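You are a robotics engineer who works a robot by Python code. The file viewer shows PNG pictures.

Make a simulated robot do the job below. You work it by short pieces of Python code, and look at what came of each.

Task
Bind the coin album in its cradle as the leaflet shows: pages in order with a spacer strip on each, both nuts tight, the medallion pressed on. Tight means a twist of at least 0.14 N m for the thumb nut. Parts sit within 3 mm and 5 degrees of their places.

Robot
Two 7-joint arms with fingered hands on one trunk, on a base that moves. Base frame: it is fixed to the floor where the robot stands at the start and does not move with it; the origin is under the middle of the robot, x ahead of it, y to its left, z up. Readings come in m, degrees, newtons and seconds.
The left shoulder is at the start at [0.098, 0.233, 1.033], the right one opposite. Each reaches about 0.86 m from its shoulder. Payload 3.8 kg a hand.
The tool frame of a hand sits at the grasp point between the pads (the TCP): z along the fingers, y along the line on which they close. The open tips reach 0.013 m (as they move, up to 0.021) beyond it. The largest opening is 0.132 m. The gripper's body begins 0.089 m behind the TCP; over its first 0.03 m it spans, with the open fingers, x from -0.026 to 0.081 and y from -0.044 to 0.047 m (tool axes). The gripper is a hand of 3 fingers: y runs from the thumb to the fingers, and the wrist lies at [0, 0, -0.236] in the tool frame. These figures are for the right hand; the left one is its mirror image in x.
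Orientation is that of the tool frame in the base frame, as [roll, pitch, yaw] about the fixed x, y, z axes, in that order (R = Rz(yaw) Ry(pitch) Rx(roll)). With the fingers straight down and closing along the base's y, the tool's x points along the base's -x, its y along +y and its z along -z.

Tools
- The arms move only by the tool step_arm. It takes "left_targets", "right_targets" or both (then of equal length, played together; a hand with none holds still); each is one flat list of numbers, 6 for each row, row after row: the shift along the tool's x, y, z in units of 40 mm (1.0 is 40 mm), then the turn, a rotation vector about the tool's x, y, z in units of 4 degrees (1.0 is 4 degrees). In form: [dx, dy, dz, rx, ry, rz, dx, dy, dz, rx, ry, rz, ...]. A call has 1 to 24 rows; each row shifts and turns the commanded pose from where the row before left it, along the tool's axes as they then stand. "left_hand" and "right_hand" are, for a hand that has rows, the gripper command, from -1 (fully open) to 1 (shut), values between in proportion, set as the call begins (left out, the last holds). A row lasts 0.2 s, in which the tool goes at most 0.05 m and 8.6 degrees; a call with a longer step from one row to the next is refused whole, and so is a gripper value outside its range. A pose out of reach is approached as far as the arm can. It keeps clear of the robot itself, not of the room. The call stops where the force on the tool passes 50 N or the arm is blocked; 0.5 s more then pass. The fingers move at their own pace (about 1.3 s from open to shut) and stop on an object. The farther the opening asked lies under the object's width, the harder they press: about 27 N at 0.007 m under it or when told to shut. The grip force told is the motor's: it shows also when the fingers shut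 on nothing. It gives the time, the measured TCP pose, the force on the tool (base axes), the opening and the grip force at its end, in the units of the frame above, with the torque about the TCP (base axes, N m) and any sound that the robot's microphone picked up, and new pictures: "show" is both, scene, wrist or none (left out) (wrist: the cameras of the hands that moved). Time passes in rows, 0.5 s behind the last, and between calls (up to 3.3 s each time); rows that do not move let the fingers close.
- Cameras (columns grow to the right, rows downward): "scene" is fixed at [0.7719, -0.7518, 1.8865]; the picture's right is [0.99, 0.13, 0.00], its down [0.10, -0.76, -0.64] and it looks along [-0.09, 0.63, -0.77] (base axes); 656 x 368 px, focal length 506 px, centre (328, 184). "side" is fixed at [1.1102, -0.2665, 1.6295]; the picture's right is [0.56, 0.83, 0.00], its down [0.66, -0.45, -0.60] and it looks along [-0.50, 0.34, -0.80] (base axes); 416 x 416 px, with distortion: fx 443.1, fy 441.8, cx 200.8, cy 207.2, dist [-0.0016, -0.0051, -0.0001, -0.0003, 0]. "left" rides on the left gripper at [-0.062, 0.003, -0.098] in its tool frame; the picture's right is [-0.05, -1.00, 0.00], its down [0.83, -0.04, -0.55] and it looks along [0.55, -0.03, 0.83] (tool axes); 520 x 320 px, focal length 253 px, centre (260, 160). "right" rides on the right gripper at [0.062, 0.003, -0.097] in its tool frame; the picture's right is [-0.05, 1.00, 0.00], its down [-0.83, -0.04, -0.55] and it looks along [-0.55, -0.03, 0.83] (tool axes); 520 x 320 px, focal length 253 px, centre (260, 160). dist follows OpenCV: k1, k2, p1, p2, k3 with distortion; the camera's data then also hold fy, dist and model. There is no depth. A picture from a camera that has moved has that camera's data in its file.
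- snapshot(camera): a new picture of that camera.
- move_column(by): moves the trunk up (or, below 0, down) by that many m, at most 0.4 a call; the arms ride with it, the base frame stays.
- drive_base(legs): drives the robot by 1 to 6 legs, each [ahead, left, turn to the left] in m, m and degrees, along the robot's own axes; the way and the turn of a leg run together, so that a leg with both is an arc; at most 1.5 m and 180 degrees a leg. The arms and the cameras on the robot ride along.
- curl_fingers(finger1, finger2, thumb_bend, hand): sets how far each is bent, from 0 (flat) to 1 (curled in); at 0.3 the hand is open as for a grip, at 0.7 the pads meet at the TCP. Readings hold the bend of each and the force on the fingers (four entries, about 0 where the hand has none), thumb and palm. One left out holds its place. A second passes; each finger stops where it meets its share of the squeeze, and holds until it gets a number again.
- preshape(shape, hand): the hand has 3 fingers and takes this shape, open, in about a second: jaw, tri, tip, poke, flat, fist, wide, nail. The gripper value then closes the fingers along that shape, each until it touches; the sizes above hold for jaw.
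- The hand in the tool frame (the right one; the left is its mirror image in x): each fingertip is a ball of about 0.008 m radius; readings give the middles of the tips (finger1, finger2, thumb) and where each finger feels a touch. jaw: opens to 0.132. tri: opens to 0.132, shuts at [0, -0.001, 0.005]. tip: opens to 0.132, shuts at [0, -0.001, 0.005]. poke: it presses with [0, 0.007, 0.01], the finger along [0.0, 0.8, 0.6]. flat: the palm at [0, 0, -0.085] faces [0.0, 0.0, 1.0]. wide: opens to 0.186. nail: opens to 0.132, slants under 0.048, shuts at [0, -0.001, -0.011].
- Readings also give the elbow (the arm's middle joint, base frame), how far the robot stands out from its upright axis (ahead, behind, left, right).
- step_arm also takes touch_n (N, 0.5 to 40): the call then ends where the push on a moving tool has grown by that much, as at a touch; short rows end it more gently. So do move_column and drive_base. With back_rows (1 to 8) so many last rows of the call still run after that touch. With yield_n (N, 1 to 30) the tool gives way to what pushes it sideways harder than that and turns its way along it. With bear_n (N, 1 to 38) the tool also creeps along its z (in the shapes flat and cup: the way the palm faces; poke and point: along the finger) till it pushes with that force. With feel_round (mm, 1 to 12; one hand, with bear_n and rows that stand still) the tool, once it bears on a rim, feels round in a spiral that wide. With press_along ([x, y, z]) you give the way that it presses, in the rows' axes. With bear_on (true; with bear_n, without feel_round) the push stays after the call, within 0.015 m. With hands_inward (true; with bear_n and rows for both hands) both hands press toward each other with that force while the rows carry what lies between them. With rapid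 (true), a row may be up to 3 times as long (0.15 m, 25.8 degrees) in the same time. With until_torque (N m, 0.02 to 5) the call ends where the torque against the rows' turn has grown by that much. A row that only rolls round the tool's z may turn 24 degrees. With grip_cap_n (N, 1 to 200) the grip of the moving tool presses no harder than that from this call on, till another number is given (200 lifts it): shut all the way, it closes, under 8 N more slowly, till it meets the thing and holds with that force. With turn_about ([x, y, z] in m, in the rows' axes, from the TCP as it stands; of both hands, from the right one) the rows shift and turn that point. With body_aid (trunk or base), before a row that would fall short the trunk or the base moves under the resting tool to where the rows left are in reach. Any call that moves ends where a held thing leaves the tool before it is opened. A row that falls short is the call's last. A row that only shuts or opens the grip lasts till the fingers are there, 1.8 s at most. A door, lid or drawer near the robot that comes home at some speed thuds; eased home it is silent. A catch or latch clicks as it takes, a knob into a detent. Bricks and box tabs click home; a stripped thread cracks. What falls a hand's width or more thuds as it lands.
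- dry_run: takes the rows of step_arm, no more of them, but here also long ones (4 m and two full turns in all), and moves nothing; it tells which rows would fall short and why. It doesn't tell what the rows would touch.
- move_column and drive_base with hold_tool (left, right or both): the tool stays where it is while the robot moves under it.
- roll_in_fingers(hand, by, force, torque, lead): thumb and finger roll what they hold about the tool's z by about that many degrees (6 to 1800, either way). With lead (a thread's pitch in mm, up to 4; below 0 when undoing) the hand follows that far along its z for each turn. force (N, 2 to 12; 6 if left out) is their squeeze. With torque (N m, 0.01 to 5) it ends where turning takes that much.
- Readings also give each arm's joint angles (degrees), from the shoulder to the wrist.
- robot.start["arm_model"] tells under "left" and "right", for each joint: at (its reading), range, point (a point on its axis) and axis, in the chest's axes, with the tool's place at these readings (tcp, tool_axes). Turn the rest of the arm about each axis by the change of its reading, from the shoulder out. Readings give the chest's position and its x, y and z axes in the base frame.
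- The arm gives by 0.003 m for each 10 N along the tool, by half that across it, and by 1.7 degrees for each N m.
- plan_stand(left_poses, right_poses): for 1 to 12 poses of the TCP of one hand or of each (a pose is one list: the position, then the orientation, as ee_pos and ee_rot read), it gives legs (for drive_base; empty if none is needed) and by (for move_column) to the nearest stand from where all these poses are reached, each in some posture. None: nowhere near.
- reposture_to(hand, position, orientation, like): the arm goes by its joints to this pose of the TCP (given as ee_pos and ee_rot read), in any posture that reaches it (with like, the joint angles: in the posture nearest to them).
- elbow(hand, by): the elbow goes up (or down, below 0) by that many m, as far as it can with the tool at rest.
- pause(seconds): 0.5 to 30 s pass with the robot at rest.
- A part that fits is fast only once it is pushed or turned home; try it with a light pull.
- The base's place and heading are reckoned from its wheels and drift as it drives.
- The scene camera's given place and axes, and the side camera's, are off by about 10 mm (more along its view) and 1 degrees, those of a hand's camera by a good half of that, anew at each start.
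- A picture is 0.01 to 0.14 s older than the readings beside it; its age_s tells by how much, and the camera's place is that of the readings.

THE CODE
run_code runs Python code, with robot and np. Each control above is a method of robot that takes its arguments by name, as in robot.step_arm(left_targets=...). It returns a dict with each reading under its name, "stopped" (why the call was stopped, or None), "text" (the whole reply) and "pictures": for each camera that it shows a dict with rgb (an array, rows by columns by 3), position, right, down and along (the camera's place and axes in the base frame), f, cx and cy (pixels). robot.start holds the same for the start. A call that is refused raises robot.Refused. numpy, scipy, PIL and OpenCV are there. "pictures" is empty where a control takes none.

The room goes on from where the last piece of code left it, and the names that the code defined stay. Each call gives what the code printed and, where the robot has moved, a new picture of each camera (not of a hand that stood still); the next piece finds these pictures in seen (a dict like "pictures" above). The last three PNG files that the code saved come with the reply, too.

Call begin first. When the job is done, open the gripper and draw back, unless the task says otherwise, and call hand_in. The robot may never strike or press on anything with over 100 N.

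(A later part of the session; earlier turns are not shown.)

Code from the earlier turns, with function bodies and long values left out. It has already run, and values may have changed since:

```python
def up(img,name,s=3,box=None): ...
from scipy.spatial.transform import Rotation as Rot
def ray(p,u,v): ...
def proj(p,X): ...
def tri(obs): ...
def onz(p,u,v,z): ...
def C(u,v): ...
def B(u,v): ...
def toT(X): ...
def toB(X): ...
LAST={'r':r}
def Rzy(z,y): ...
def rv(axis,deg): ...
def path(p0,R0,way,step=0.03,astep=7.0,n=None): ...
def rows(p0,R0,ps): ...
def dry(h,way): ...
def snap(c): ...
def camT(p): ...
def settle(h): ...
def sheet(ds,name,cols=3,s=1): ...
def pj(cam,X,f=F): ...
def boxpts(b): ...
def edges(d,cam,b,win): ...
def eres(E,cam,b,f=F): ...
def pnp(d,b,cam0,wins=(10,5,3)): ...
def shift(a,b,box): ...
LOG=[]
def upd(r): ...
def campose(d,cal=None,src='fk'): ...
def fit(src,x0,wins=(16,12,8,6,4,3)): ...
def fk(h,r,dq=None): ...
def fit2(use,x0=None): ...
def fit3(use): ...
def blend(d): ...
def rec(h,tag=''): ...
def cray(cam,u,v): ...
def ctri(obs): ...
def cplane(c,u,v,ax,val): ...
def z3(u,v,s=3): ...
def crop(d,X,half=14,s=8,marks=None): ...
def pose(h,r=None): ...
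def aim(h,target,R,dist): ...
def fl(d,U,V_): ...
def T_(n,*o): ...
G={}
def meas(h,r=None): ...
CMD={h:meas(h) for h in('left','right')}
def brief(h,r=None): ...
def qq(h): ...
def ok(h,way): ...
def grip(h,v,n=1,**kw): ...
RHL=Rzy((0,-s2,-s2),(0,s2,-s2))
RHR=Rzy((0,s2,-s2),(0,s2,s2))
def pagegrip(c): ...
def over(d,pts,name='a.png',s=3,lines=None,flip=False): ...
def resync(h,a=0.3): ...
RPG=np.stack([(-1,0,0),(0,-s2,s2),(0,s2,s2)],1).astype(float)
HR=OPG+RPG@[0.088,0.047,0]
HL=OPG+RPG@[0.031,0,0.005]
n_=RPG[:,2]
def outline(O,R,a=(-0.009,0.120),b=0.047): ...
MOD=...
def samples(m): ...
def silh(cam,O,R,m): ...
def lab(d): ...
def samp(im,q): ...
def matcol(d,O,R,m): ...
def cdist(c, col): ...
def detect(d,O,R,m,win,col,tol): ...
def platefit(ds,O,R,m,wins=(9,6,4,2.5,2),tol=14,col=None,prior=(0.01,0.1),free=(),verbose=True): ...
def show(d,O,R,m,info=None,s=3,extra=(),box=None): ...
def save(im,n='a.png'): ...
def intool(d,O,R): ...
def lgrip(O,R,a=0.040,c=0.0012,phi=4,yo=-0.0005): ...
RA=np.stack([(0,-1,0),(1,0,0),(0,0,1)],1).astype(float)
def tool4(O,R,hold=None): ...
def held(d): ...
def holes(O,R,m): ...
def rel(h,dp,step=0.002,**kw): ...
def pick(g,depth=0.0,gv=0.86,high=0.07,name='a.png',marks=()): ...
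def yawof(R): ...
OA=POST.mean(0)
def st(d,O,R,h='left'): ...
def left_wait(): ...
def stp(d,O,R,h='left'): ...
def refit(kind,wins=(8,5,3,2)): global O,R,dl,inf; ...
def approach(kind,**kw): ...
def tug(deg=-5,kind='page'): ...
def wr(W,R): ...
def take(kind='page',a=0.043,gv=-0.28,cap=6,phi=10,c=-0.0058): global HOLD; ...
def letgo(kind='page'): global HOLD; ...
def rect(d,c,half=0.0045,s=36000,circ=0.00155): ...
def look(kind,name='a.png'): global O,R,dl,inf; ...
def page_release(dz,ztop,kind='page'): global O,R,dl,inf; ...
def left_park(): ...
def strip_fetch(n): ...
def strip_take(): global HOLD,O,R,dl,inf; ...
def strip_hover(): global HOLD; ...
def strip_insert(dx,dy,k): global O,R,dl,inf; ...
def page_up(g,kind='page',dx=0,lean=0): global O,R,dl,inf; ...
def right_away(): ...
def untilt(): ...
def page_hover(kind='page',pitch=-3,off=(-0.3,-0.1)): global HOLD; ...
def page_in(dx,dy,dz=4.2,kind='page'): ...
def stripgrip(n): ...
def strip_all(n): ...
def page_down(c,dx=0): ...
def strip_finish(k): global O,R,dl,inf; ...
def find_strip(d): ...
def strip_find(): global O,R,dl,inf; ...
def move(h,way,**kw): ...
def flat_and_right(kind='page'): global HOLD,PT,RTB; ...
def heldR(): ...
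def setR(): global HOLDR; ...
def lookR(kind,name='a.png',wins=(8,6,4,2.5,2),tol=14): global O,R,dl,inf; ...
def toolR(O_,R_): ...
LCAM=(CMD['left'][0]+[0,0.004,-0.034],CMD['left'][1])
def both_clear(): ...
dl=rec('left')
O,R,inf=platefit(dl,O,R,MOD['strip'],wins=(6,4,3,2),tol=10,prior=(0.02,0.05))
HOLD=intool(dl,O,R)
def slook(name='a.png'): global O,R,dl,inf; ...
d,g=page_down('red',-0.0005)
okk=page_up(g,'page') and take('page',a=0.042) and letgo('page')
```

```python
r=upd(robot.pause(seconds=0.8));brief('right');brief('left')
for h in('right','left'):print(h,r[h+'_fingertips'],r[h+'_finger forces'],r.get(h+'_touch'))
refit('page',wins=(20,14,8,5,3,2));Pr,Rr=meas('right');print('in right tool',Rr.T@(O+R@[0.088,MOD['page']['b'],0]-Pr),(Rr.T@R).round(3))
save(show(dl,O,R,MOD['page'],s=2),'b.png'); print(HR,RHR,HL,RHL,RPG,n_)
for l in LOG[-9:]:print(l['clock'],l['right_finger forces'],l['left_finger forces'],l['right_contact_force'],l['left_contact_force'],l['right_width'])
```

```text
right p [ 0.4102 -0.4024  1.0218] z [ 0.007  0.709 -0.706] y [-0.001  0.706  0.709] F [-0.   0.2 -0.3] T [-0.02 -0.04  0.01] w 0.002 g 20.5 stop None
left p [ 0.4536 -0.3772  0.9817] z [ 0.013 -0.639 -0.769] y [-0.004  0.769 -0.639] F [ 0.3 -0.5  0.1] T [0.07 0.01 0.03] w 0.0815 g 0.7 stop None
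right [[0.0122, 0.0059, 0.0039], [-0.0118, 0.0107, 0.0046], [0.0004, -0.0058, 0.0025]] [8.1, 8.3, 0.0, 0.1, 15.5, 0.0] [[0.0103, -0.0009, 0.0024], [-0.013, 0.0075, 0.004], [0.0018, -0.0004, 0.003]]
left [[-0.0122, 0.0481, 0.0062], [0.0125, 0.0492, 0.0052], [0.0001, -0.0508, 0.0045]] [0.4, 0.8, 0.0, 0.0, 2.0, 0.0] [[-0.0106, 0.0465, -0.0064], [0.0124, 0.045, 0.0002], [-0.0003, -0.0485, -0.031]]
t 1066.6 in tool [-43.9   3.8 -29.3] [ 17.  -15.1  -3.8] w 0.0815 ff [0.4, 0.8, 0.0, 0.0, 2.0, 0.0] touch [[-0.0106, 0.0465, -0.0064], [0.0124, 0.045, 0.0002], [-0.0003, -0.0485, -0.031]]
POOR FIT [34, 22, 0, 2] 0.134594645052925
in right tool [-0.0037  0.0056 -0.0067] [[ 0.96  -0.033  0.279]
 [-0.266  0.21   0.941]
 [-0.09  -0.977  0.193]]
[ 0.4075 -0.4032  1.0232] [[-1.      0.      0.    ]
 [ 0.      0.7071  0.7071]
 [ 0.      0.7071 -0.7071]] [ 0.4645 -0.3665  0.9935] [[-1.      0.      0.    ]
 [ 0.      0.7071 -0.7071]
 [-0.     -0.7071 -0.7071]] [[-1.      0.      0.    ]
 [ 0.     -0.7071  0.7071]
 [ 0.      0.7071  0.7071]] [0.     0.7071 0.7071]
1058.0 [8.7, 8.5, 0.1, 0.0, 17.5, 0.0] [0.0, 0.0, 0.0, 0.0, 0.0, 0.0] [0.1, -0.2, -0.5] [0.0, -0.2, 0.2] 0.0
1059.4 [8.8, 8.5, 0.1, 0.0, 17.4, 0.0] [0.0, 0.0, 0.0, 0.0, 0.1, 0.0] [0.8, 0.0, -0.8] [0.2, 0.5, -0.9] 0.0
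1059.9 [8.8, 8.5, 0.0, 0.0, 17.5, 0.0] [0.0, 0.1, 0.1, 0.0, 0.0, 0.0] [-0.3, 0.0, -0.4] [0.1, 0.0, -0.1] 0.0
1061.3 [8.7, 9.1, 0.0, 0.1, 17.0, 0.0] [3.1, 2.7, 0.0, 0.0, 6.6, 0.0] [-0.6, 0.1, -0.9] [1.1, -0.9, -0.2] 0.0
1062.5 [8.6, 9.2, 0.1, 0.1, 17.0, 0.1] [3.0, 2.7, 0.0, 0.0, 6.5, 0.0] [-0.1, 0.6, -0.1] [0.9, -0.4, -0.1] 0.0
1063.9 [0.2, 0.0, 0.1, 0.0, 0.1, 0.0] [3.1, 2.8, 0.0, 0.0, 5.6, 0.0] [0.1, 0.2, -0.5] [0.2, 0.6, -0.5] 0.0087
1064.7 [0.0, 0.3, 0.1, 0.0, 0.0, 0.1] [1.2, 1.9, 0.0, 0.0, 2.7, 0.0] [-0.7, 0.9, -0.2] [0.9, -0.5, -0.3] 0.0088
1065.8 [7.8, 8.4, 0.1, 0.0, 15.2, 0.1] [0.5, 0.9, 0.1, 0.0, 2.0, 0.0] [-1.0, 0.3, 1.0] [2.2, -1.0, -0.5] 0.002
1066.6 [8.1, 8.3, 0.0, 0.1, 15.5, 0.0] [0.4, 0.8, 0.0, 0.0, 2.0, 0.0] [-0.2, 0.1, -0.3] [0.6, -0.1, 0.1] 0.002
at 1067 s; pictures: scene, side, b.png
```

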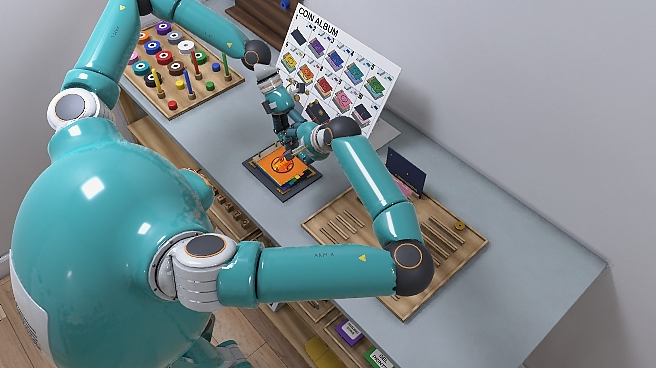

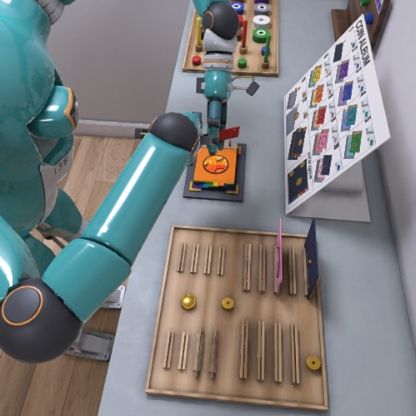

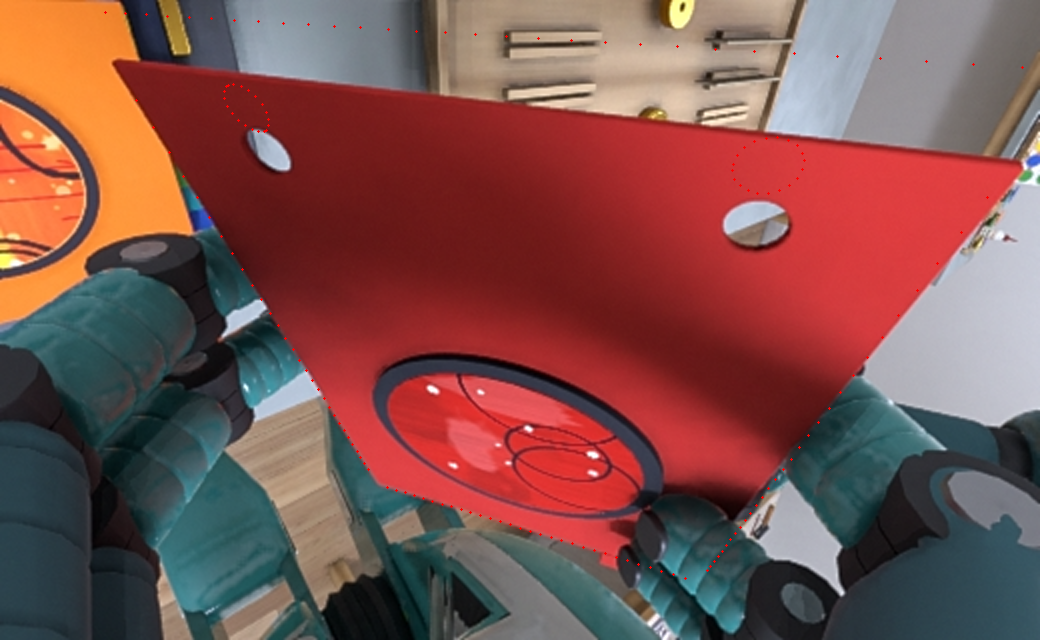

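```python
for gv in(-0.36,-0.5,-0.68):
    r=grip('left',gv,3);print(r['left_width'],r['left_finger forces'],r['right_fingertips'],r['right_finger forces'],r.get('right_touch'))
    if r['right_finger forces'][4]<12:break
r=upd(robot.pause(seconds=1.0));print(r['right_fingertips'],r['right_finger forces'])
dl=rec('left');Pr,Rr=meas('right');R0=Rr@RHR.T@RPG@rv((1,0,0),4);O0=Pr-R0@[0.088,MOD['page']['b'],0]
O,R,inf=platefit(dl,O0,R0,MOD['page'],wins=(25,16,12,9,6,4,2.5,2));print('in right tool',Rr.T@(O+R@[0.088,MOD['page']['b'],0]-Pr),(Rr.T@R).round(3))
save(show(dl,O,R,MOD['page'],s=2),'b.png')
```

```text
0.0889 [0.0, 0.0, 0.0, 0.0, 0.4, 0.1] [[0.0122, 0.0059, 0.0039], [-0.0117, 0.0106, 0.0037], [0.0004, -0.0058, 0.0025]] [9.5, 7.5, 0.0, 0.0, 16.8, 0.1] [[0.0096, 0.0006, 0.0029], [-0.0133, 0.0053, 0.0026], [0.0012, 0.0005, 0.0036]]
0.0991 [0.0, 0.0, 0.1, 0.1, 0.1, 0.0] [[0.0122, 0.0059, 0.0039], [-0.0117, 0.0106, 0.0037], [0.0004, -0.0058, 0.0025]] [9.7, 7.3, 0.1, 0.1, 17.1, 0.0] [[0.01, 0.0004, 0.0032], [-0.0135, 0.0042, 0.0036], [0.0011, -0.0003, 0.0044]]
0.1091 [0.0, 0.1, 0.1, 0.1, 0.0, 0.1] [[0.0122, 0.0059, 0.0039], [-0.0117, 0.0106, 0.0037], [0.0004, -0.0058, 0.0025]] [9.7, 7.4, 0.0, 0.1, 17.1, 0.0] [[0.0101, 0.0002, 0.0029], [-0.0131, 0.0049, 0.0026], [0.0009, 0.0003, 0.0042]]
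[[0.0122, 0.0059, 0.0039], [-0.0117, 0.0106, 0.0037], [0.0004, -0.0058, 0.0025]] [9.7, 7.2, 0.0, 0.0, 17.2, 0.1]
fit med 0.14 inliers [48, 53, 20, 18] of 141 dO [ 5.   4.7 13.8] dR [ 6.9 12.2  1.2] {}
in right tool [ 0.0027  0.0017 -0.0072] [[ 0.977 -0.008  0.212]
 [-0.206  0.191  0.96 ]
 [-0.048 -0.982  0.185]]
at 1071 s; pictures: scene, left, side, b.png
```

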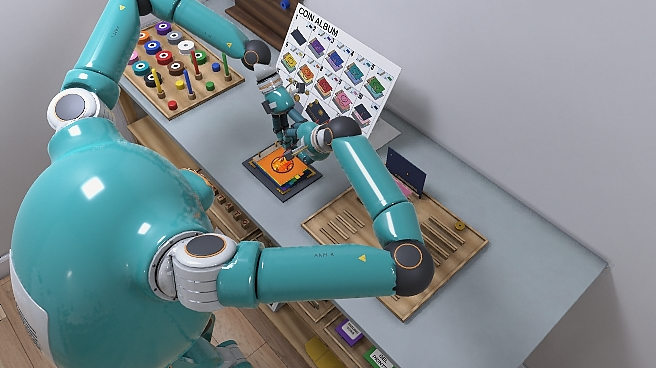

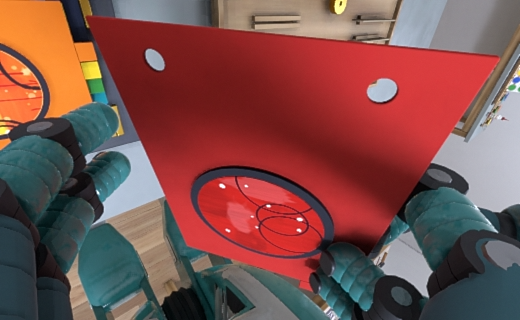

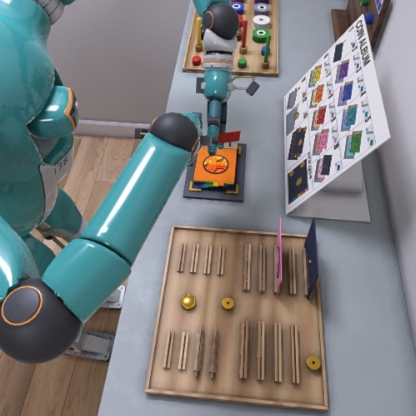

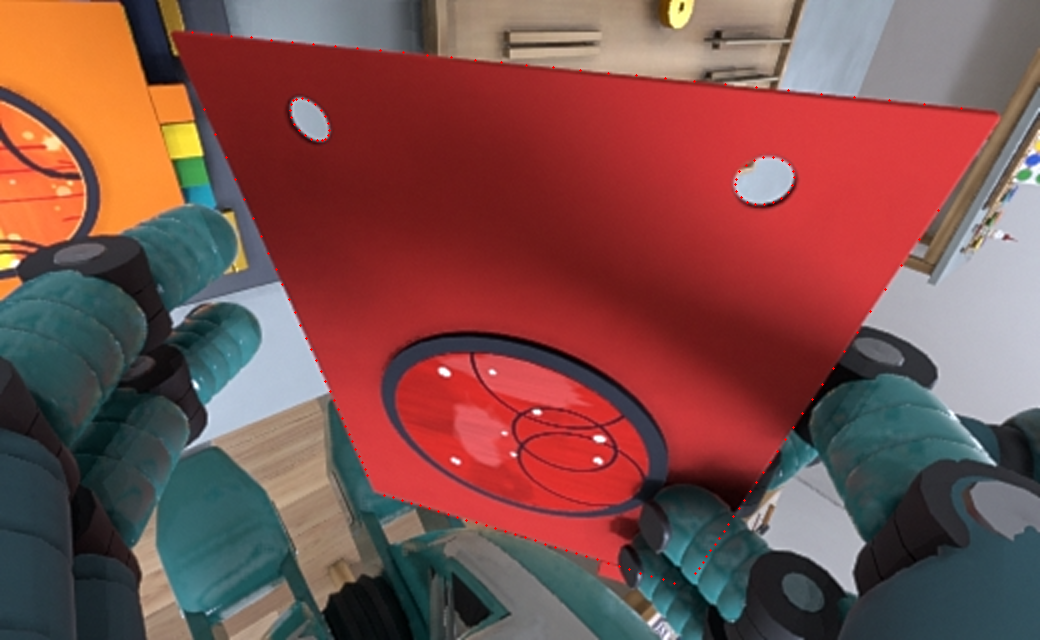

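```python
last=None
for l in LOG:
    t=l.get('left_touch')
    if t and l.get('left_width',0)>0.07 and all(x is not None for x in t) and l['left_finger forces'][4]>1:
        tip=np.array(l['left_fingertips']);t=np.array(t)
        if last is None or l['clock']-last>4:
            print(l['clock'],l['left_shape'],'w',l['left_width'],'ff',np.array(l['left_finger forces'])[[0,1,4]],'z',(t[:,2]*1000).round(1),'in',((abs(tip[:,1])-abs(t[:,1]))*1000).round(1),'rw',l['right_width'])
            last=l['clock']
```

```text
194.2 jaw w 0.0924 ff [2.8 2.9 6.2] z [1.7 0.7 3.6] in [4.4 4.7 7.2] rw 0.0002
199.1 jaw w 0.0897 ff [1.5 1.  1.8] z [1.3 1.3 2.4] in [5.4 6.2 8.4] rw 0.0002
204.1 jaw w 0.0885 ff [2.1 1.4 2.8] z [0.4 0.2 1.2] in [5.5 4.4 8.5] rw 0.0002
208.5 jaw w 0.0884 ff [1.5 1.4 2.9] z [-1.2  0.1  2.1] in [5.4 5.  9.2] rw 0.0081
213.4 jaw w 0.0881 ff [1.3 1.3 2.8] z [-2.6  0.2  2.1] in [5.4 5.2 8.7] rw 0.0125
219.2 jaw w 0.0879 ff [1.5 0.9 3. ] z [-2.5 -3.2  1.8] in [4.8 4.2 7.5] rw 0.0001
223.9 jaw w 0.0902 ff [2.1 2.6 3.7] z [ 0.8  3.3 -3.8] in [4.5 6.3 4.9] rw 0.0001
231.9 jaw w 0.0905 ff [2.  1.5 3.9] z [8. 8. 1.] in [5.7 6.4 6.7] rw 0.0001
238.5 jaw w 0.0871 ff [2.8 3.2 6.9] z [ -0.2   0.8 -16.4] in [4.6 4.3 4.6] rw 0.0001
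243.7 jaw w 0.087 ff [2.9 3.4 6.3] z [ -0.4   0.5 -15.9] in [5.1 4.7 3.7] rw 0.0095
249.2 jaw w 0.087 ff [2.9 3.4 6.2] z [ -0.2   1.6 -15.8] in [4.4 4.3 4. ] rw 0.0166
254.0 jaw w 0.087 ff [2.9 3.4 6.3] z [  0.6   0.7 -16.9] in [5.2 4.6 3.9] rw 0.0166
261.2 jaw w 0.0881 ff [2.9 3.5 6.7] z [  0.4   1.3 -15.6] in [4.6 4.  4.5] rw 0.0163
265.7 jaw w 0.0881 ff [3.  3.6 6.7] z [  0.9   1.1 -16.2] in [3.1 3.5 3.6] rw 0.0163
271.5 jaw w 0.0881 ff [2.8 3.4 7. ] z [ -1.    1.2 -16.3] in [4.4 4.1 3.7] rw 0.0163
377.1 jaw w 0.0819 ff [2.3 2.2 3.4] z [14.2 14.6  0. ] in [-1.7 -0.6  6.7] rw 0.0
434.1 jaw w 0.0865 ff [3.1 3.4 7. ] z [  1.7   1.  -16.3] in [3.7 5.1 6.4] rw 0.0001
438.5 jaw w 0.0863 ff [3.2 3.3 6.6] z [  1.3   0.6 -17. ] in [5.3 4.3 7.1] rw 0.0166
446.4 jaw w 0.0863 ff [3.2 3.4 6.7] z [  1.4   1.1 -16.7] in [6.6 5.  6.9] rw 0.0166
451.7 jaw w 0.0863 ff [3.  3.3 6.7] z [  0.5   1.9 -16.8] in [4.6 5.1 6.5] rw 0.0166
455.9 jaw w 0.0863 ff [3.1 3.4 6.7] z [ -0.1   1.8 -17.1] in [4.7 5.2 7.3] rw 0.0166
547.7 jaw w 0.0881 ff [2.9 3.  6. ] z [ -0.1   1.3 -15.9] in [5.2 4.9 5.4] rw 0.0
552.1 jaw w 0.0877 ff [2.9 2.9 5.7] z [ -0.1   0.8 -16.8] in [5.5 3.8 5.4] rw 0.0168
556.7 jaw w 0.0877 ff [2.9 2.9 5.6] z [  0.3   0.8 -16.1] in [5.3 5.3 5. ] rw 0.0169
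564.9 jaw w 0.0877 ff [2.9 2.9 5.8] z [ -0.3   1.8 -16.8] in [5.6 4.4 4.6] rw 0.0169
569.6 jaw w 0.0877 ff [2.9 2.8 5.8] z [  0.4   1.  -16.6] in [4.4 3.2 4.7] rw 0.0169
661.9 jaw w 0.0872 ff [2.9 3.3 6. ] z [  1.    1.8 -14.9] in [5.6 5.3 7.4] rw 0.0
666.5 jaw w 0.0873 ff [2.9 3.2 6.2] z [  0.4   1.3 -15.8] in [4.9 5.  6.7] rw 0.0155
671.1 jaw w 0.087 ff [2.8 3.2 6.3] z [  1.3   1.  -16.1] in [5.3 4.4 7.3] rw 0.0156
679.3 jaw w 0.0869 ff [2.8 3.3 6.2] z [  0.8   0.6 -14.7] in [4.7 5.5 6.1] rw 0.0156
683.6 jaw w 0.0869 ff [2.9 3.2 6.1] z [  1.8   0.7 -16. ] in [4.7 5.6 6.1] rw 0.0156
778.5 jaw w 0.089 ff [3.2 2.5 6. ] z [  1.9   2.4 -14.6] in [4.5 6.9 4.5] rw 0.0001
782.9 jaw w 0.0889 ff [3.3 2.6 5.9] z [  1.9   1.3 -15. ] in [4.8 4.6 5.3] rw 0.0169
787.4 jaw w 0.0889 ff [3.3 2.5 5.8] z [  2.1   2.  -15.4] in [4.5 5.1 5.1] rw 0.0171
795.6 jaw w 0.0889 ff [3.1 2.4 5.9] z [  2.3   2.3 -14.8] in [5.1 5.2 5.6] rw 0.0171
800.3 jaw w 0.0889 ff [3.2 2.5 5.8] z [  0.9   2.1 -15.2] in [4.7 4.6 5.5] rw 0.0171
908.1 jaw w 0.0878 ff [3.  3.  6.2] z [  0.8   1.5 -16.4] in [5.4 4.8 5.3] rw 0.0
912.5 jaw w 0.0877 ff [2.9 3.1 5.8] z [  0.8   2.1 -16.6] in [4.9 5.1 4.9] rw 0.0157
917.0 jaw w 0.0877 ff [3.  3.  5.8] z [  0.5   1.9 -16.9] in [5.  4.6 5.6] rw 0.0157
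925.2 jaw w 0.0879 ff [2.9 2.9 5.8] z [  0.6   1.8 -17.1] in [5.4 4.6 5.1] rw 0.0157
930.2 jaw w 0.0879 ff [2.9 2.9 5.9] z [  1.    1.5 -16.4] in [5.2 4.6 5.6] rw 0.0157
934.5 jaw w 0.0879 ff [3.  3.  6.1] z [  1.7   2.1 -15.5] in [4.9 4.9 5. ] rw 0.0001
1061.3 jaw w 0.0886 ff [3.1 2.7 6.6] z [  0.3   0.1 -16.1] in [4.8 5.4 5.2] rw 0.0
1065.8 jaw w 0.0807 ff [0.5 0.9 2. ] z [ -7.4   0.1 -30.4] in [2.6 5.8 3.2] rw 0.002
at 1071 s; pictures: none, as the robot has not moved
```

```python
setR()
Rn0=RPG@rv((1,0,0),6);On0=HR-Rn0@[0.088,MOD['page']['b'],0]
move('left',[(CMD['left'][0]+0.03*R[:,2],CMD['left'][1]),(HL+0.065*n_,RHL)],quiet=True,step=0.01,touch_n=3)
w=[toolR(On0,Rn0)];print(ok('right',w))
move('right',w,step=0.005,astep=3,touch_n=3);qq('right')
move('left',[(HL+0.055*n_,RHL)],quiet=True)
dl=rec('left');O,R,inf=platefit(dl,*heldR(),MOD['page'],wins=(12,9,6,4,2.5,2))
if inf['med']<0.25 and min(inf['n'][:2])>30:print(take('page',a=0.046,phi=11,c=-0.0050))
save(show(dl,O,R,MOD['page'],s=2),'b.png')
```

```text
(True, 'every row is in reach')
right p [ 0.4087 -0.4015  1.0157] z [ 0.046  0.758 -0.65 ] y [0.205 0.63  0.749] F [0.1 0.1 0.3] T [ 0.   -0.02  0.03] w 0.0014 g 20.1 stop None
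    q [85.8, 67.5, -61.6, 121.5, 106.4, -44.2, -10.5] elbow [ 0.282 -0.856  1.159]
fit med 0.08 inliers [47, 56, 20, 20] of 144 dO [ 0.3 -0.3 -0.4] dR [-0.4 -0.8 -0.1] {}
t 1078.5 in tool [-46.   -3.3  15.2] [10.6  0.3  0.3] w 0.1092 ff [0.1, 0.0, 0.1, 0.0, 0.0, 0.0] touch None
t 1079.9 in tool [-46.5  -0.5  -5.3] [11.1  0.  -0.1] w 0.1092 ff [0.0, 0.0, 0.0, 0.0, 0.0, 0.1] touch None
t 1081.5 in tool [-46.6  -1.   -6.7] [10.6 -0.5  0.1] w 0.0875 ff [3.1, 3.3, 0.0, 0.0, 6.3, 0.0] touch [[-0.0114, 0.0456, 0.0016], [0.0121, 0.0467, 0.0032], [0.0004, -0.0474, -0.0156]]
t 1082.7 in tool [-46.6  -0.8  -7.1] [10.7 -0.9  0. ] w 0.087 ff [3.2, 3.3, 0.1, 0.0, 6.4, 0.1] touch [[-0.0116, 0.0458, 0.0022], [0.0121, 0.046, 0.0029], [0.0001, -0.0486, -0.0149]]
GOOD
True
at 1083 s; pictures: scene, right, left, side, b.png
```

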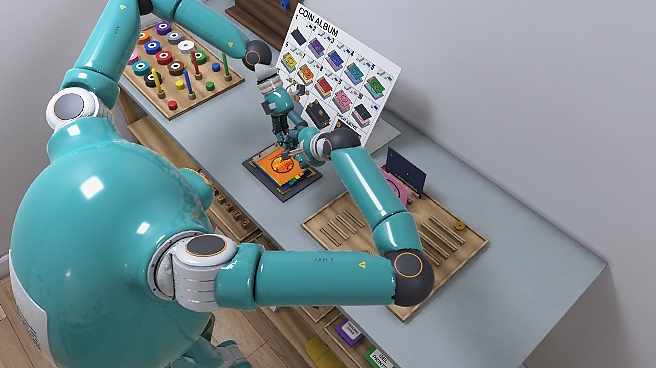

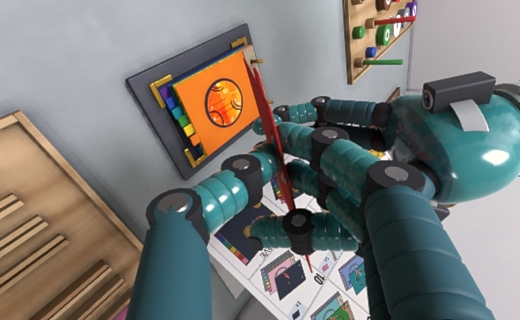

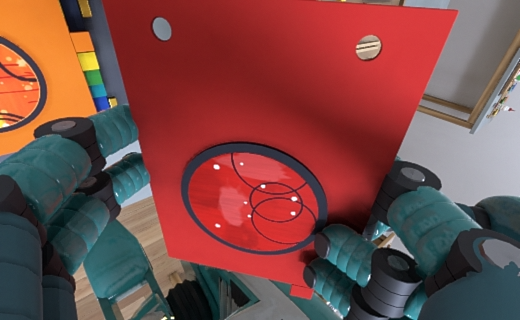

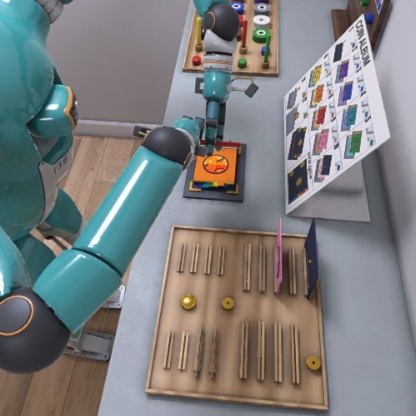

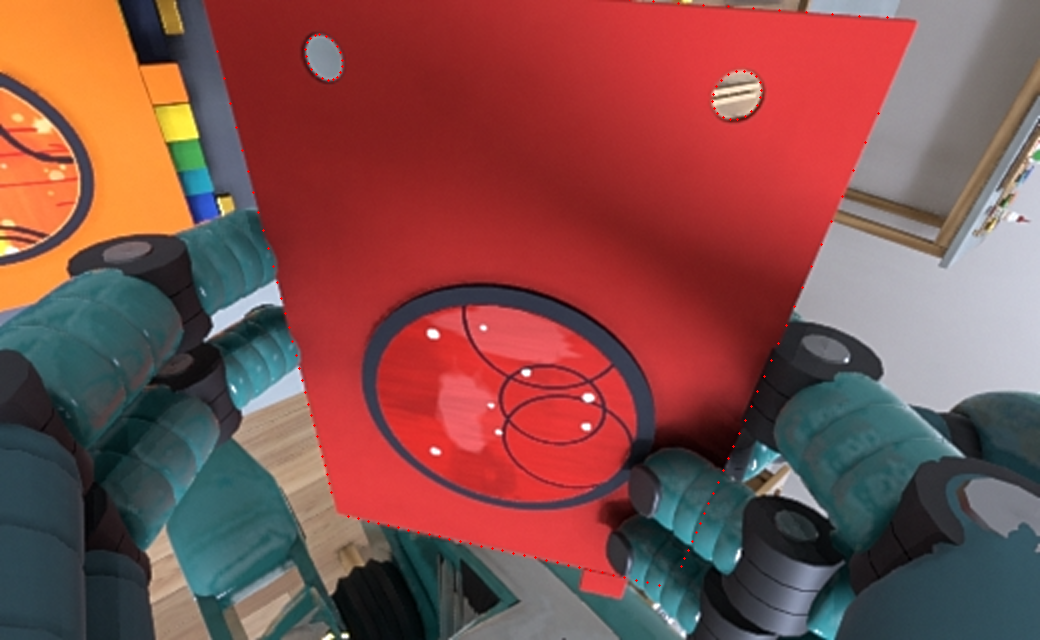

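```python
def letgo(kind='page',gvs=(0.87,0.80)):
    global HOLD
    H0=HOLD
    for gv in gvs:
        grip('right',gv,1)
        for k in range(3):
            if k:upd(robot.pause(seconds=0.5*k))
            refit(kind);o=intool(dl,O,R)
            da=np.degrees(Rot.from_matrix(o[1]@H0[1].T).magnitude())
            if da>2.2 or np.linalg.norm(o[0]-H0[0])>0.0025 or LAST['r']['left_finger forces'][4]<3.8:
                grip('right',1.0,3);print('SLIP, right shut again',da);return False
        HOLD=o
    Pr,Rr=CMD['right'];move('right',[(Pr-0.05*Rr[:,2],Rr)],step=0.008,hold=0,quiet=True)
    return True
okk=letgo('page');print(okk)
if okk:refit('page');save(show(dl,O,R,MOD['page'],s=2),'b.png')
```

```text
t 1083.6 in tool [-46.6  -0.8  -7.5] [10.8 -1.1  0.1] w 0.087 ff [3.1, 3.4, 0.1, 0.0, 6.5, 0.1] touch [[-0.0118, 0.0467, 0.0019], [0.0121, 0.046, 0.0027], [0.0003, -0.0488, -0.0159]]
t 1084.1 in tool [-46.6  -0.8  -7.4] [10.8 -1.   0.1] w 0.087 ff [3.1, 3.3, 0.0, 0.0, 6.5, 0.0] touch [[-0.0129, 0.0467, 0.0017], [0.0119, 0.0465, 0.0027], [-0.0001, -0.0487, -0.0159]]
t 1085.1 in tool [-46.6  -0.8  -7.7] [10.8 -1.5  0.1] w 0.0872 ff [3.0, 3.5, 0.0, 0.1, 6.5, 0.0] touch [[-0.0113, 0.0455, 0.002], [0.0114, 0.0463, 0.0029], [-0.0002, -0.0476, -0.0155]]
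t 1085.8 in tool [-46.6  -0.9  -7. ] [10.8 -0.4  0.2] w 0.0872 ff [3.2, 3.3, 0.1, 0.0, 6.5, 0.0] touch [[-0.0117, 0.0457, 0.0019], [0.0131, 0.0466, 0.0016], [-0.0005, -0.049, -0.0166]]
t 1086.3 in tool [-46.6  -0.9  -7. ] [10.8 -0.4  0.2] w 0.0872 ff [3.2, 3.3, 0.0, 0.0, 6.5, 0.0] touch [[-0.0121, 0.0457, 0.002], [0.0117, 0.0457, 0.0021], [-0.0003, -0.0472, -0.0161]]
t 1087.3 in tool [-46.6  -0.9  -7. ] [10.8 -0.4  0.2] w 0.0872 ff [3.1, 3.3, 0.0, 0.1, 6.5, 0.0] touch [[-0.012, 0.0461, 0.0017], [0.012, 0.0458, 0.0017], [0.0001, -0.0481, -0.0159]]
True
t 1089.1 in tool [-46.6  -0.9  -7. ] [10.9 -0.4  0.1] w 0.0872 ff [3.2, 3.2, 0.0, 0.1, 6.5, 0.0] touch [[-0.0116, 0.0457, 0.0018], [0.0119, 0.0457, 0.0015], [0.0004, -0.0478, -0.0157]]
at 1089 s; pictures: scene, right, side, b.png
```

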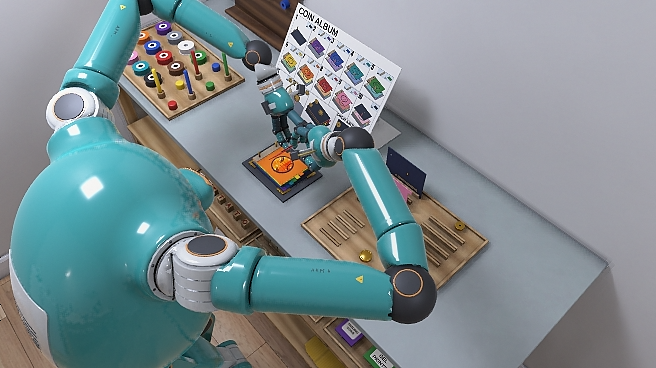

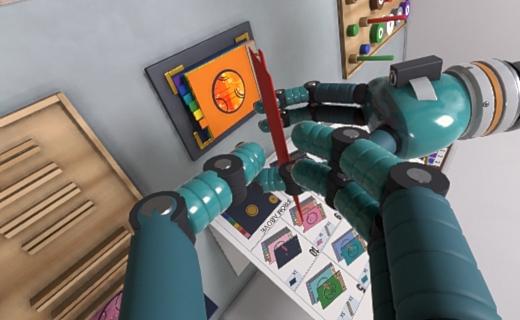

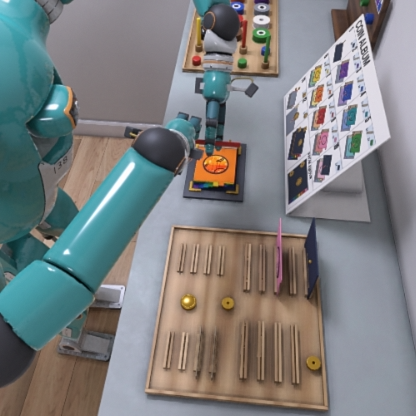

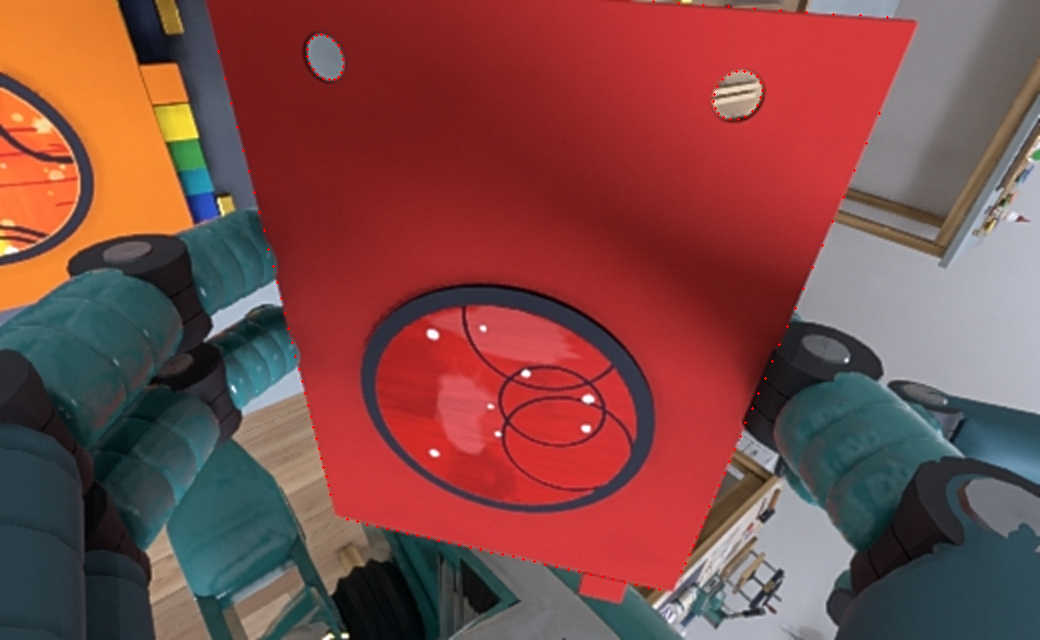

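```python
grip('right',0.76,1);flat_and_right('page')
```

```text
in tool [-46.6  -0.9  -7.2] rot vs hold [-0.1 -0.3 -0.1] w 0.0871 ff [3.1, 3.2, 0.0, 0.0, 6.4, 0.0]
  n [52, 34, 20, 14] 0.15 part-posts mm [-0.1  0.9 47.7] rot [-4.5  0.   0.1]
right p [ 0.4519 -0.3622  0.9093] z [-0.003  0.997 -0.08 ] y [0.002 0.08  0.997] F [-0.5  0.5  0.5] T [-0.01  0.02 -0.01] w 0.0156 g 0.0 stop None
    q [49.9, 42.4, -44.2, 93.8, 135.9, -42.5, -85.3] elbow [ 0.236 -0.802  0.947]
at 1106 s; pictures: scene, right, left, side, a.png
```

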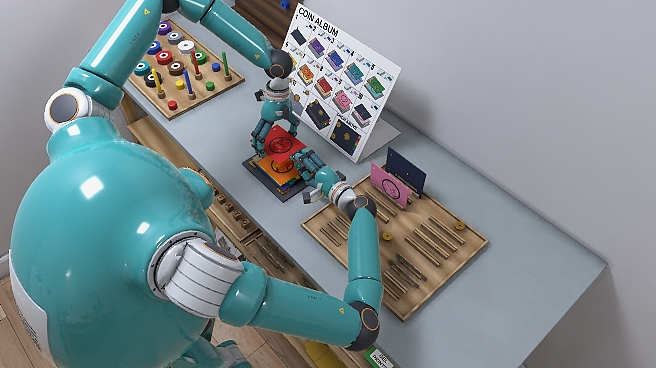

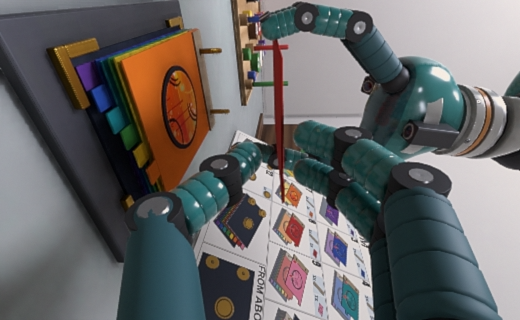

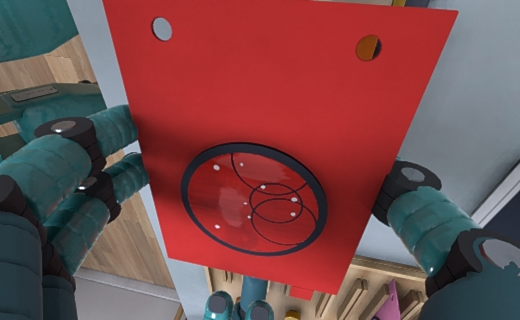

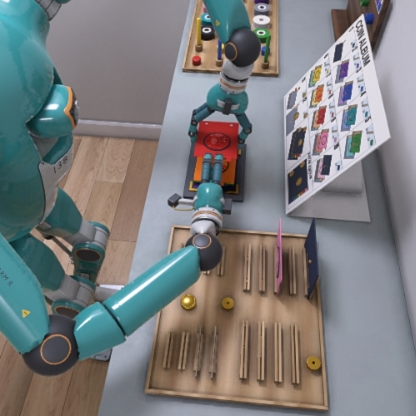

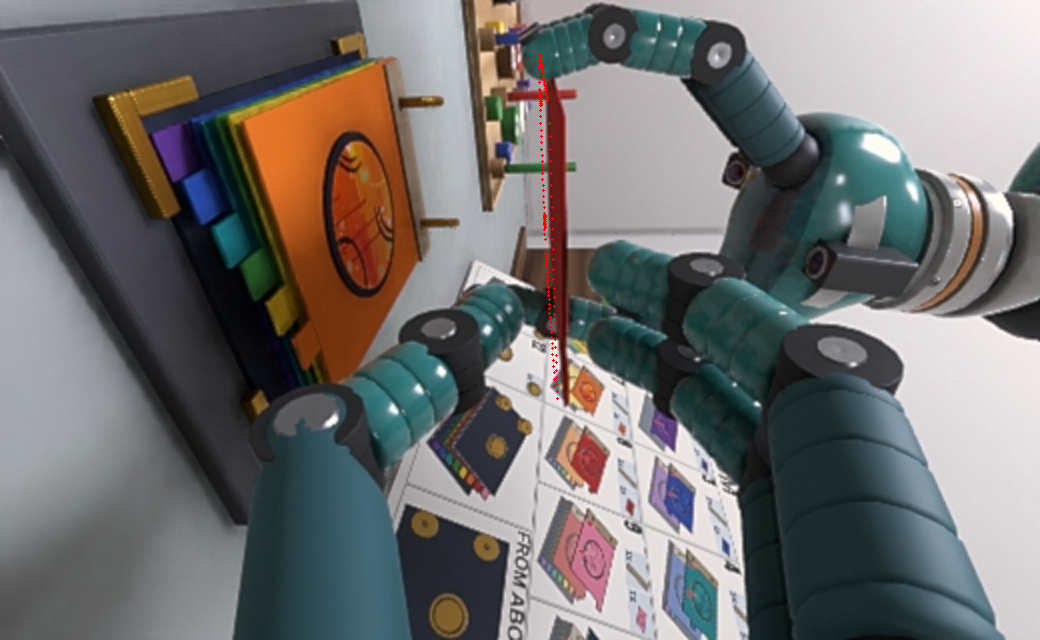

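```python
def tab_pinch(kind='page',up_=0.0):
    r=move('right',[(PT+[0,0,up_],RTB)],step=0.003,touch_n=2.5)
    if r['stopped']:return False
    r=grip('right',1.0,3,grip_cap_n=20);print(r['right_fingertips'],r['right_finger forces'],r.get('right_touch'))
    look(kind,None);P,Rt=meas('right');e=Rt.T@(O+R@[MOD[kind]['a1'],0,0]-P);print('edge in right tool',e)
    ff=r['right_finger forces']
    return r['right_fingertips'][0][1]-r['right_fingertips'][2][1]>0.009 and min(ff[:2])>5 and ff[4]>13 and e[2]<-0.002
def tab_hover(kind='page',gv=-0.55,pitch=-10,off=(0.1,-1.0),**kw):
    global LCAM
    setR()
    grip('left',gv,4);lookR(kind,None,wins=(20,14,10,6,4,2.5,2),**kw);setR()
    grip('left',-1,2);upd(robot.pause(seconds=1.0));lookR(kind,None,wins=(12,8,6,4,2.5,2),**kw);setR()
    if min(inf['n'][:2])<20:print('POOR');return False
    Rp=rv((1,0,0),pitch)@RA;Oh=OA+[off[0]/1000,off[1]/1000,0]
    move('right',[toolR(Oh+[0,0,0.025],Rp)],step=0.006,astep=2,quiet=True,touch_n=3)
    move('left',[LCAM],step=0.008,quiet=True,touch_n=3)
    lookR(kind,None,wins=(12,8,6,4,2.5,2),**kw);setR()
    move('right',[toolR(Oh+[0,0,0.011],Rp)],step=0.004,quiet=True,touch_n=3,sync=0.5)
    lookR(kind,None,**kw);setR()
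    move('right',[toolR(Oh+[0,0,0.003],Rp)],step=0.003,quiet=True,touch_n=3,sync=0);brief('right')
    lookR(kind,**kw);return True
okk=tab_pinch('page',0.0015);print(okk)
if okk:tab_hover('page')
```

```text
right p [ 0.4532 -0.3394  0.9066] z [-0.002  0.997 -0.075] y [-0.004  0.075  0.997] F [ 0.3 -0.2  0.2] T [ 0.02 -0.02  0.03] w 0.0156 g 0.0 stop None
[[0.0114, 0.0057, 0.0034], [-0.0115, 0.006, 0.0055], [-0.0003, -0.0065, 0.0033]] [8.8, 9.8, 0.0, 0.1, 18.0, 0.0] [[0.0121, 0.001, 0.0049], [-0.0107, 0.001, 0.005], [0.0004, -0.0006, 0.0029]]
in tool [-46.2  -0.5  -9.2] rot vs hold [-0.1 -2.6 -0.5] w 0.0866 ff [2.9, 3.5, 0.0, 0.0, 6.6, 0.1]
  n [51, 22, 20, 17] 0.15 part-posts mm [ 0.4 -0.1 51.1] rot [-1.9  0.2  0.1]
edge in right tool [-0.0003 -0.0013 -0.0039]
True
t 1111.4 inR [ -0.8 -10.1 115.3] rot vs hold [ 7.1 -0.3  0.4] ff [8.8, 9.3, 0.1, 0.0, 18.4, 0.0]
  n [60, 24, 20, 7] 0.16 part-posts mm [ 1.4 -1.8 37.1] rot [-9.   0.6 -0.4]
t 1113.4 inR [ -0.7 -10.1 115.3] rot vs hold [ 0.  0. -0.] ff [8.8, 9.4, 0.0, 0.0, 18.3, 0.0]
  n [60, 24, 20, 9] 0.13 part-posts mm [ 1.3 -1.8 37.1] rot [-9.   0.6 -0.4]
t 1116.6 inR [ -2.3 -10.6 114.8] rot vs hold [ 0.3 -0.2  0. ] ff [8.9, 9.7, 0.1, 0.0, 18.5, 0.0]
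  n [56, 37, 20, 13] 0.1 part-posts mm [ 2.2 -2.4 23.5] rot [-10.4  -0.1  -0.5]
t 1117.8 inR [ -2.3 -10.4 115.1] rot vs hold [-0.1  0.   0.1] ff [8.9, 9.6, 0.0, 0.0, 18.6, 0.0]
  n [60, 43, 18, 20] 0.1 part-posts mm [ 0.1 -1.7 11.2] rot [-10.    0.2   0.1]
right p [ 0.4512 -0.3379  0.8749] z [-0.012  0.996 -0.087] y [-0.018  0.087  0.996] F [-0.2  0.2  0.1] T [-0.05 -0.    0.03] w 0.0001 g 19.2 stop None
t 1119.0 inR [ -2.9 -11.  114.2] rot vs hold [-0. -0. -0.] ff [8.9, 9.6, 0.1, 0.0, 18.6, 0.0]
  n [59, 43, 19, 20] 0.09 part-posts mm [ 0.1 -1.3  3.2] rot [-9.9 -0.2  0.1]
at 1119 s; pictures: scene, right, left, side, a.png
```

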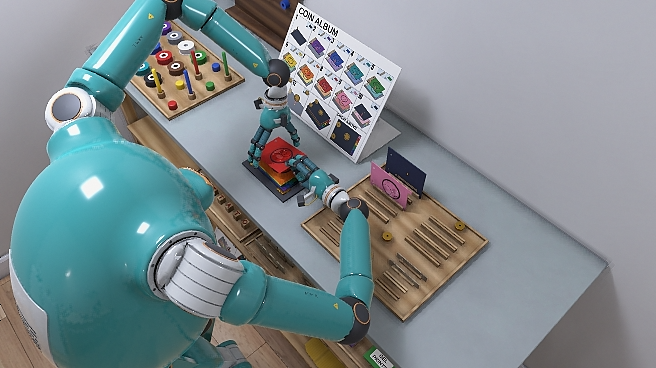

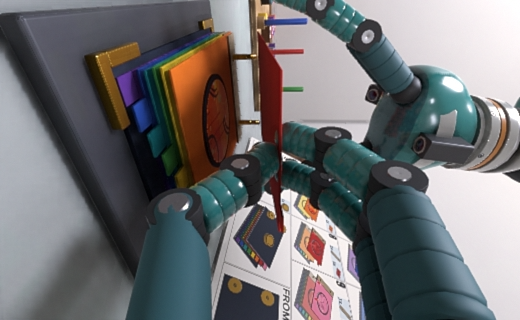

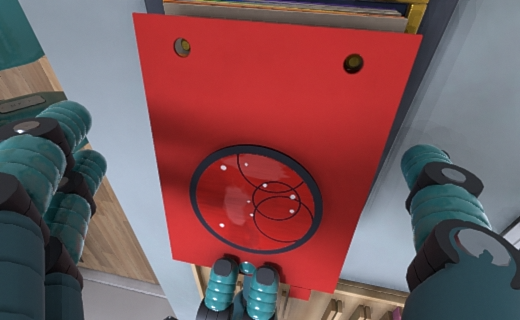

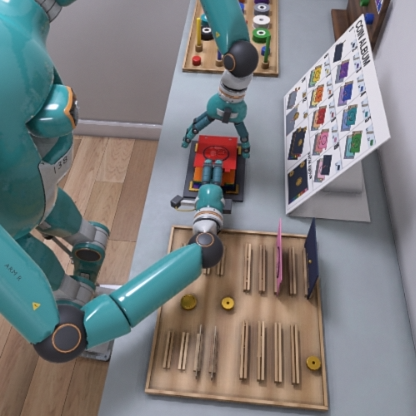

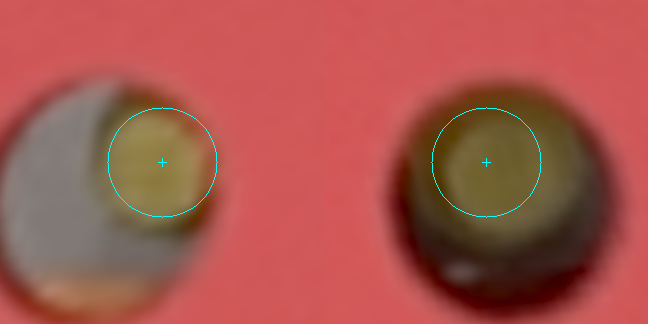

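```python
def tab_in(dx,dy,kind='page',deep=-9.5,**kw):
    rel('right',(dx,dy,-1.5),quiet=True,hold=0);r=rel('right',(0,0,-5.5),step=0.0012,touch_n=2.5,quiet=True);lookR(kind,**kw)
    if r['stopped'] or (O-OA)[2]>-0.002:print('CHECK1');return False
    r=rel('right',(0,0,deep-(O-OA)[2]*1000),step=0.0015,touch_n=2.5);lookR(kind,**kw)
    return not r['stopped'] and (O-OA)[2]<deep/1000+0.0018
def tab_release(ztop,kind='page',**kw):
    global dl,O,R,inf
    grip('right',0.88,3);brief('right')
    P,Rt=CMD['right'];move('right',[(P+[0,-0.03,0.0],Rt)],step=0.003,touch_n=3)
    dl=rec('left');O,R,inf=platefit(dl,np.r_[OA[:2],ztop],RA,MOD[kind],**kw);print('lies at',O,'expected',ztop,np.degrees(Rot.from_matrix(R@RA.T).as_rotvec()).round(1))
okk=tab_in(0.1,-0.1);print(okk)
if okk:tab_release(0.8331)
```

```text
t 1121.0 inR [ -2.6 -10.5 114.1] rot vs hold [-0.  -0.1 -0. ] ff [8.6, 9.4, 0.0, 0.0, 18.3, 0.0]
  n [60, 43, 10, 9] 0.13 part-posts mm [ 0.4 -1.4 -3.4] rot [-9.9 -0.2  0. ]
right p [ 0.4526 -0.3384  0.8618] z [-0.011  0.996 -0.088] y [-0.018  0.088  0.996] F [-0.3  0.2 -0.5] T [-0.03  0.02  0.01] w 0.0001 g 19.7 stop None
t 1122.4 inR [ -2.1 -10.2 114.6] rot vs hold [-0.2 -0.1  0. ] ff [8.6, 9.4, 0.0, 0.0, 18.3, 0.0]
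  n [60, 43, 11, 10] 0.11 part-posts mm [ 0.8 -1.3 -9.2] rot [-9.7 -0.1 -0. ]
True
right p [ 0.4526 -0.3384  0.8618] z [-0.011  0.996 -0.088] y [-0.018  0.088  0.996] F [-0.6  0.3 -0.7] T [-0.01 -0.01  0.  ] w 0.008 g 0.1 stop None
right p [ 0.4519 -0.3683  0.8605] z [-0.012  0.996 -0.088] y [-0.019  0.088  0.996] F [-0.2  0.4  0.5] T [ 0.02  0.02 -0.02] w 0.0082 g 0.0 stop None
fit med 0.14 inliers [60, 57, 9, 4] of 146 dO [ 1.5  0.5 -0.1] dR [ 0.   0.5 -0.2] {}
lies at [ 0.4534 -0.2253  0.833 ] expected 0.8331 [ 0.5 -0.  -0.2]
at 1126 s; pictures: scene, right, side, a.png
```

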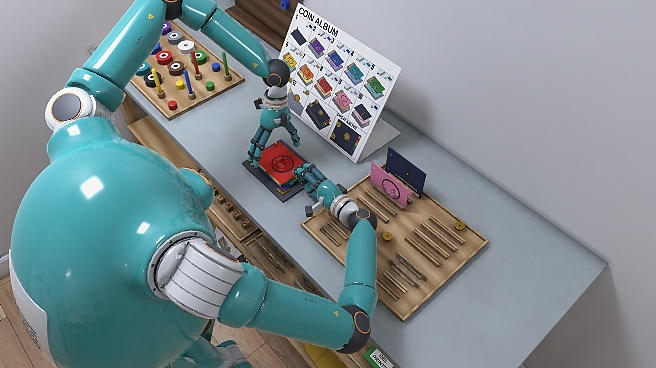

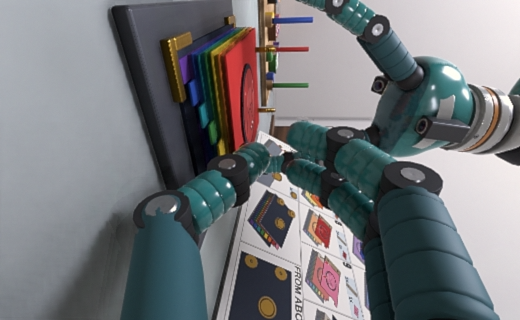

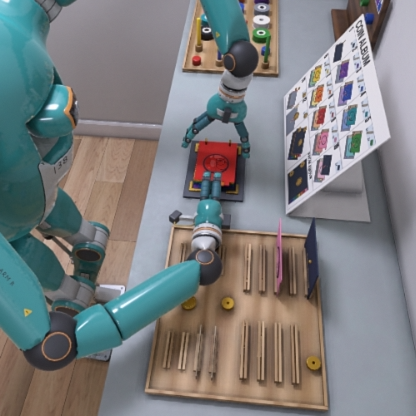

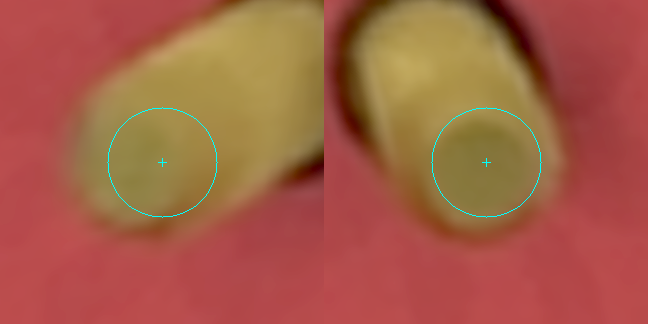

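```python
both_clear();print(strip_all('R2'))
```

```text
q [102.3, 73.2, -64.8, 110.1, 111.4, -83.8, -28.4] elbow [ 0.271 -0.854  1.221]
right p [ 0.4577 -0.7451  0.8278] z [-0.001 -0.005 -1.   ] y [-1.    -0.002  0.001] F [ 0.3  0.1 -0.1] T [-0.04 -0.    0.01] w 0.01 g 0.1 stop None
[[0.0114, 0.0122, 0.0049], [-0.0115, 0.0122, 0.0045], [0.001, -0.0142, 0.0042]] [0.0, 0.0, 0.1, 0.0, 0.0, 0.0]
right p [ 0.4578 -0.7447  0.8284] z [ 0.    -0.005 -1.   ] y [-1.    -0.002 -0.   ] F [-1.1 -0.4  0.2] T [-0.02  0.04  0.05] w 0.0 g 14.9 stop None
[[0.012, 0.0064, 0.0052], [-0.0116, 0.0073, 0.0053], [0.0001, -0.0068, 0.0022]] [6.5, 6.9, 0.0, 0.1, 13.2, 0.0]
right p [ 0.4507 -0.076   0.8201] z [ 0.001  0.422 -0.906] y [-0.005  0.906  0.422] F [-0.1 -0.3  1.7] T [-0.01  0.02 -0.02] w 0.0 g 14.5 stop None
fit med 0.08 inliers [16, 60, 20, 20] of 116 dO [-0.1 -0.   0.8] dR [ 0.4 -0.   0.1] {}
[ 0.4508 -0.0787  0.8018] 1.4096859757717164
left p [ 0.4512 -0.0787  0.7967] z [-0.003 -0.003 -1.   ] y [-0.029  1.    -0.003] F [0.  0.  1.7] T [-0.01  0.   -0.01] w 0.0142 g 5.1 stop None
[[-0.0141, 0.0078, -0.0042], [0.0096, 0.0085, -0.0036], [0.0025, -0.0122, -0.0041]] [2.1, 2.2, 0.0, 0.0, 4.3, 0.1] 0.0132
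fit med 0.13 inliers [16, 45, 20, 18] of 105 dO [ 0.8 -0.9  0.5] dR [ 0.8 -0.1  0.4] {}
hold [ 0.0009 -0.0018 -0.0049]
in tool [ 0.8 -2.4 -4.8] rot vs hold [-2.1  0.   0.1] w 0.0125 ff [1.6, 2.5, 0.0, 0.0, 4.0, 0.0]
  n [16, 45, 18, 11] 0.12 part-posts mm [-0.3 -0.2  4.1] rot [ 1.8  0.1 -0.3]
True
at 1185 s; pictures: scene, right, left, side, a.png
```

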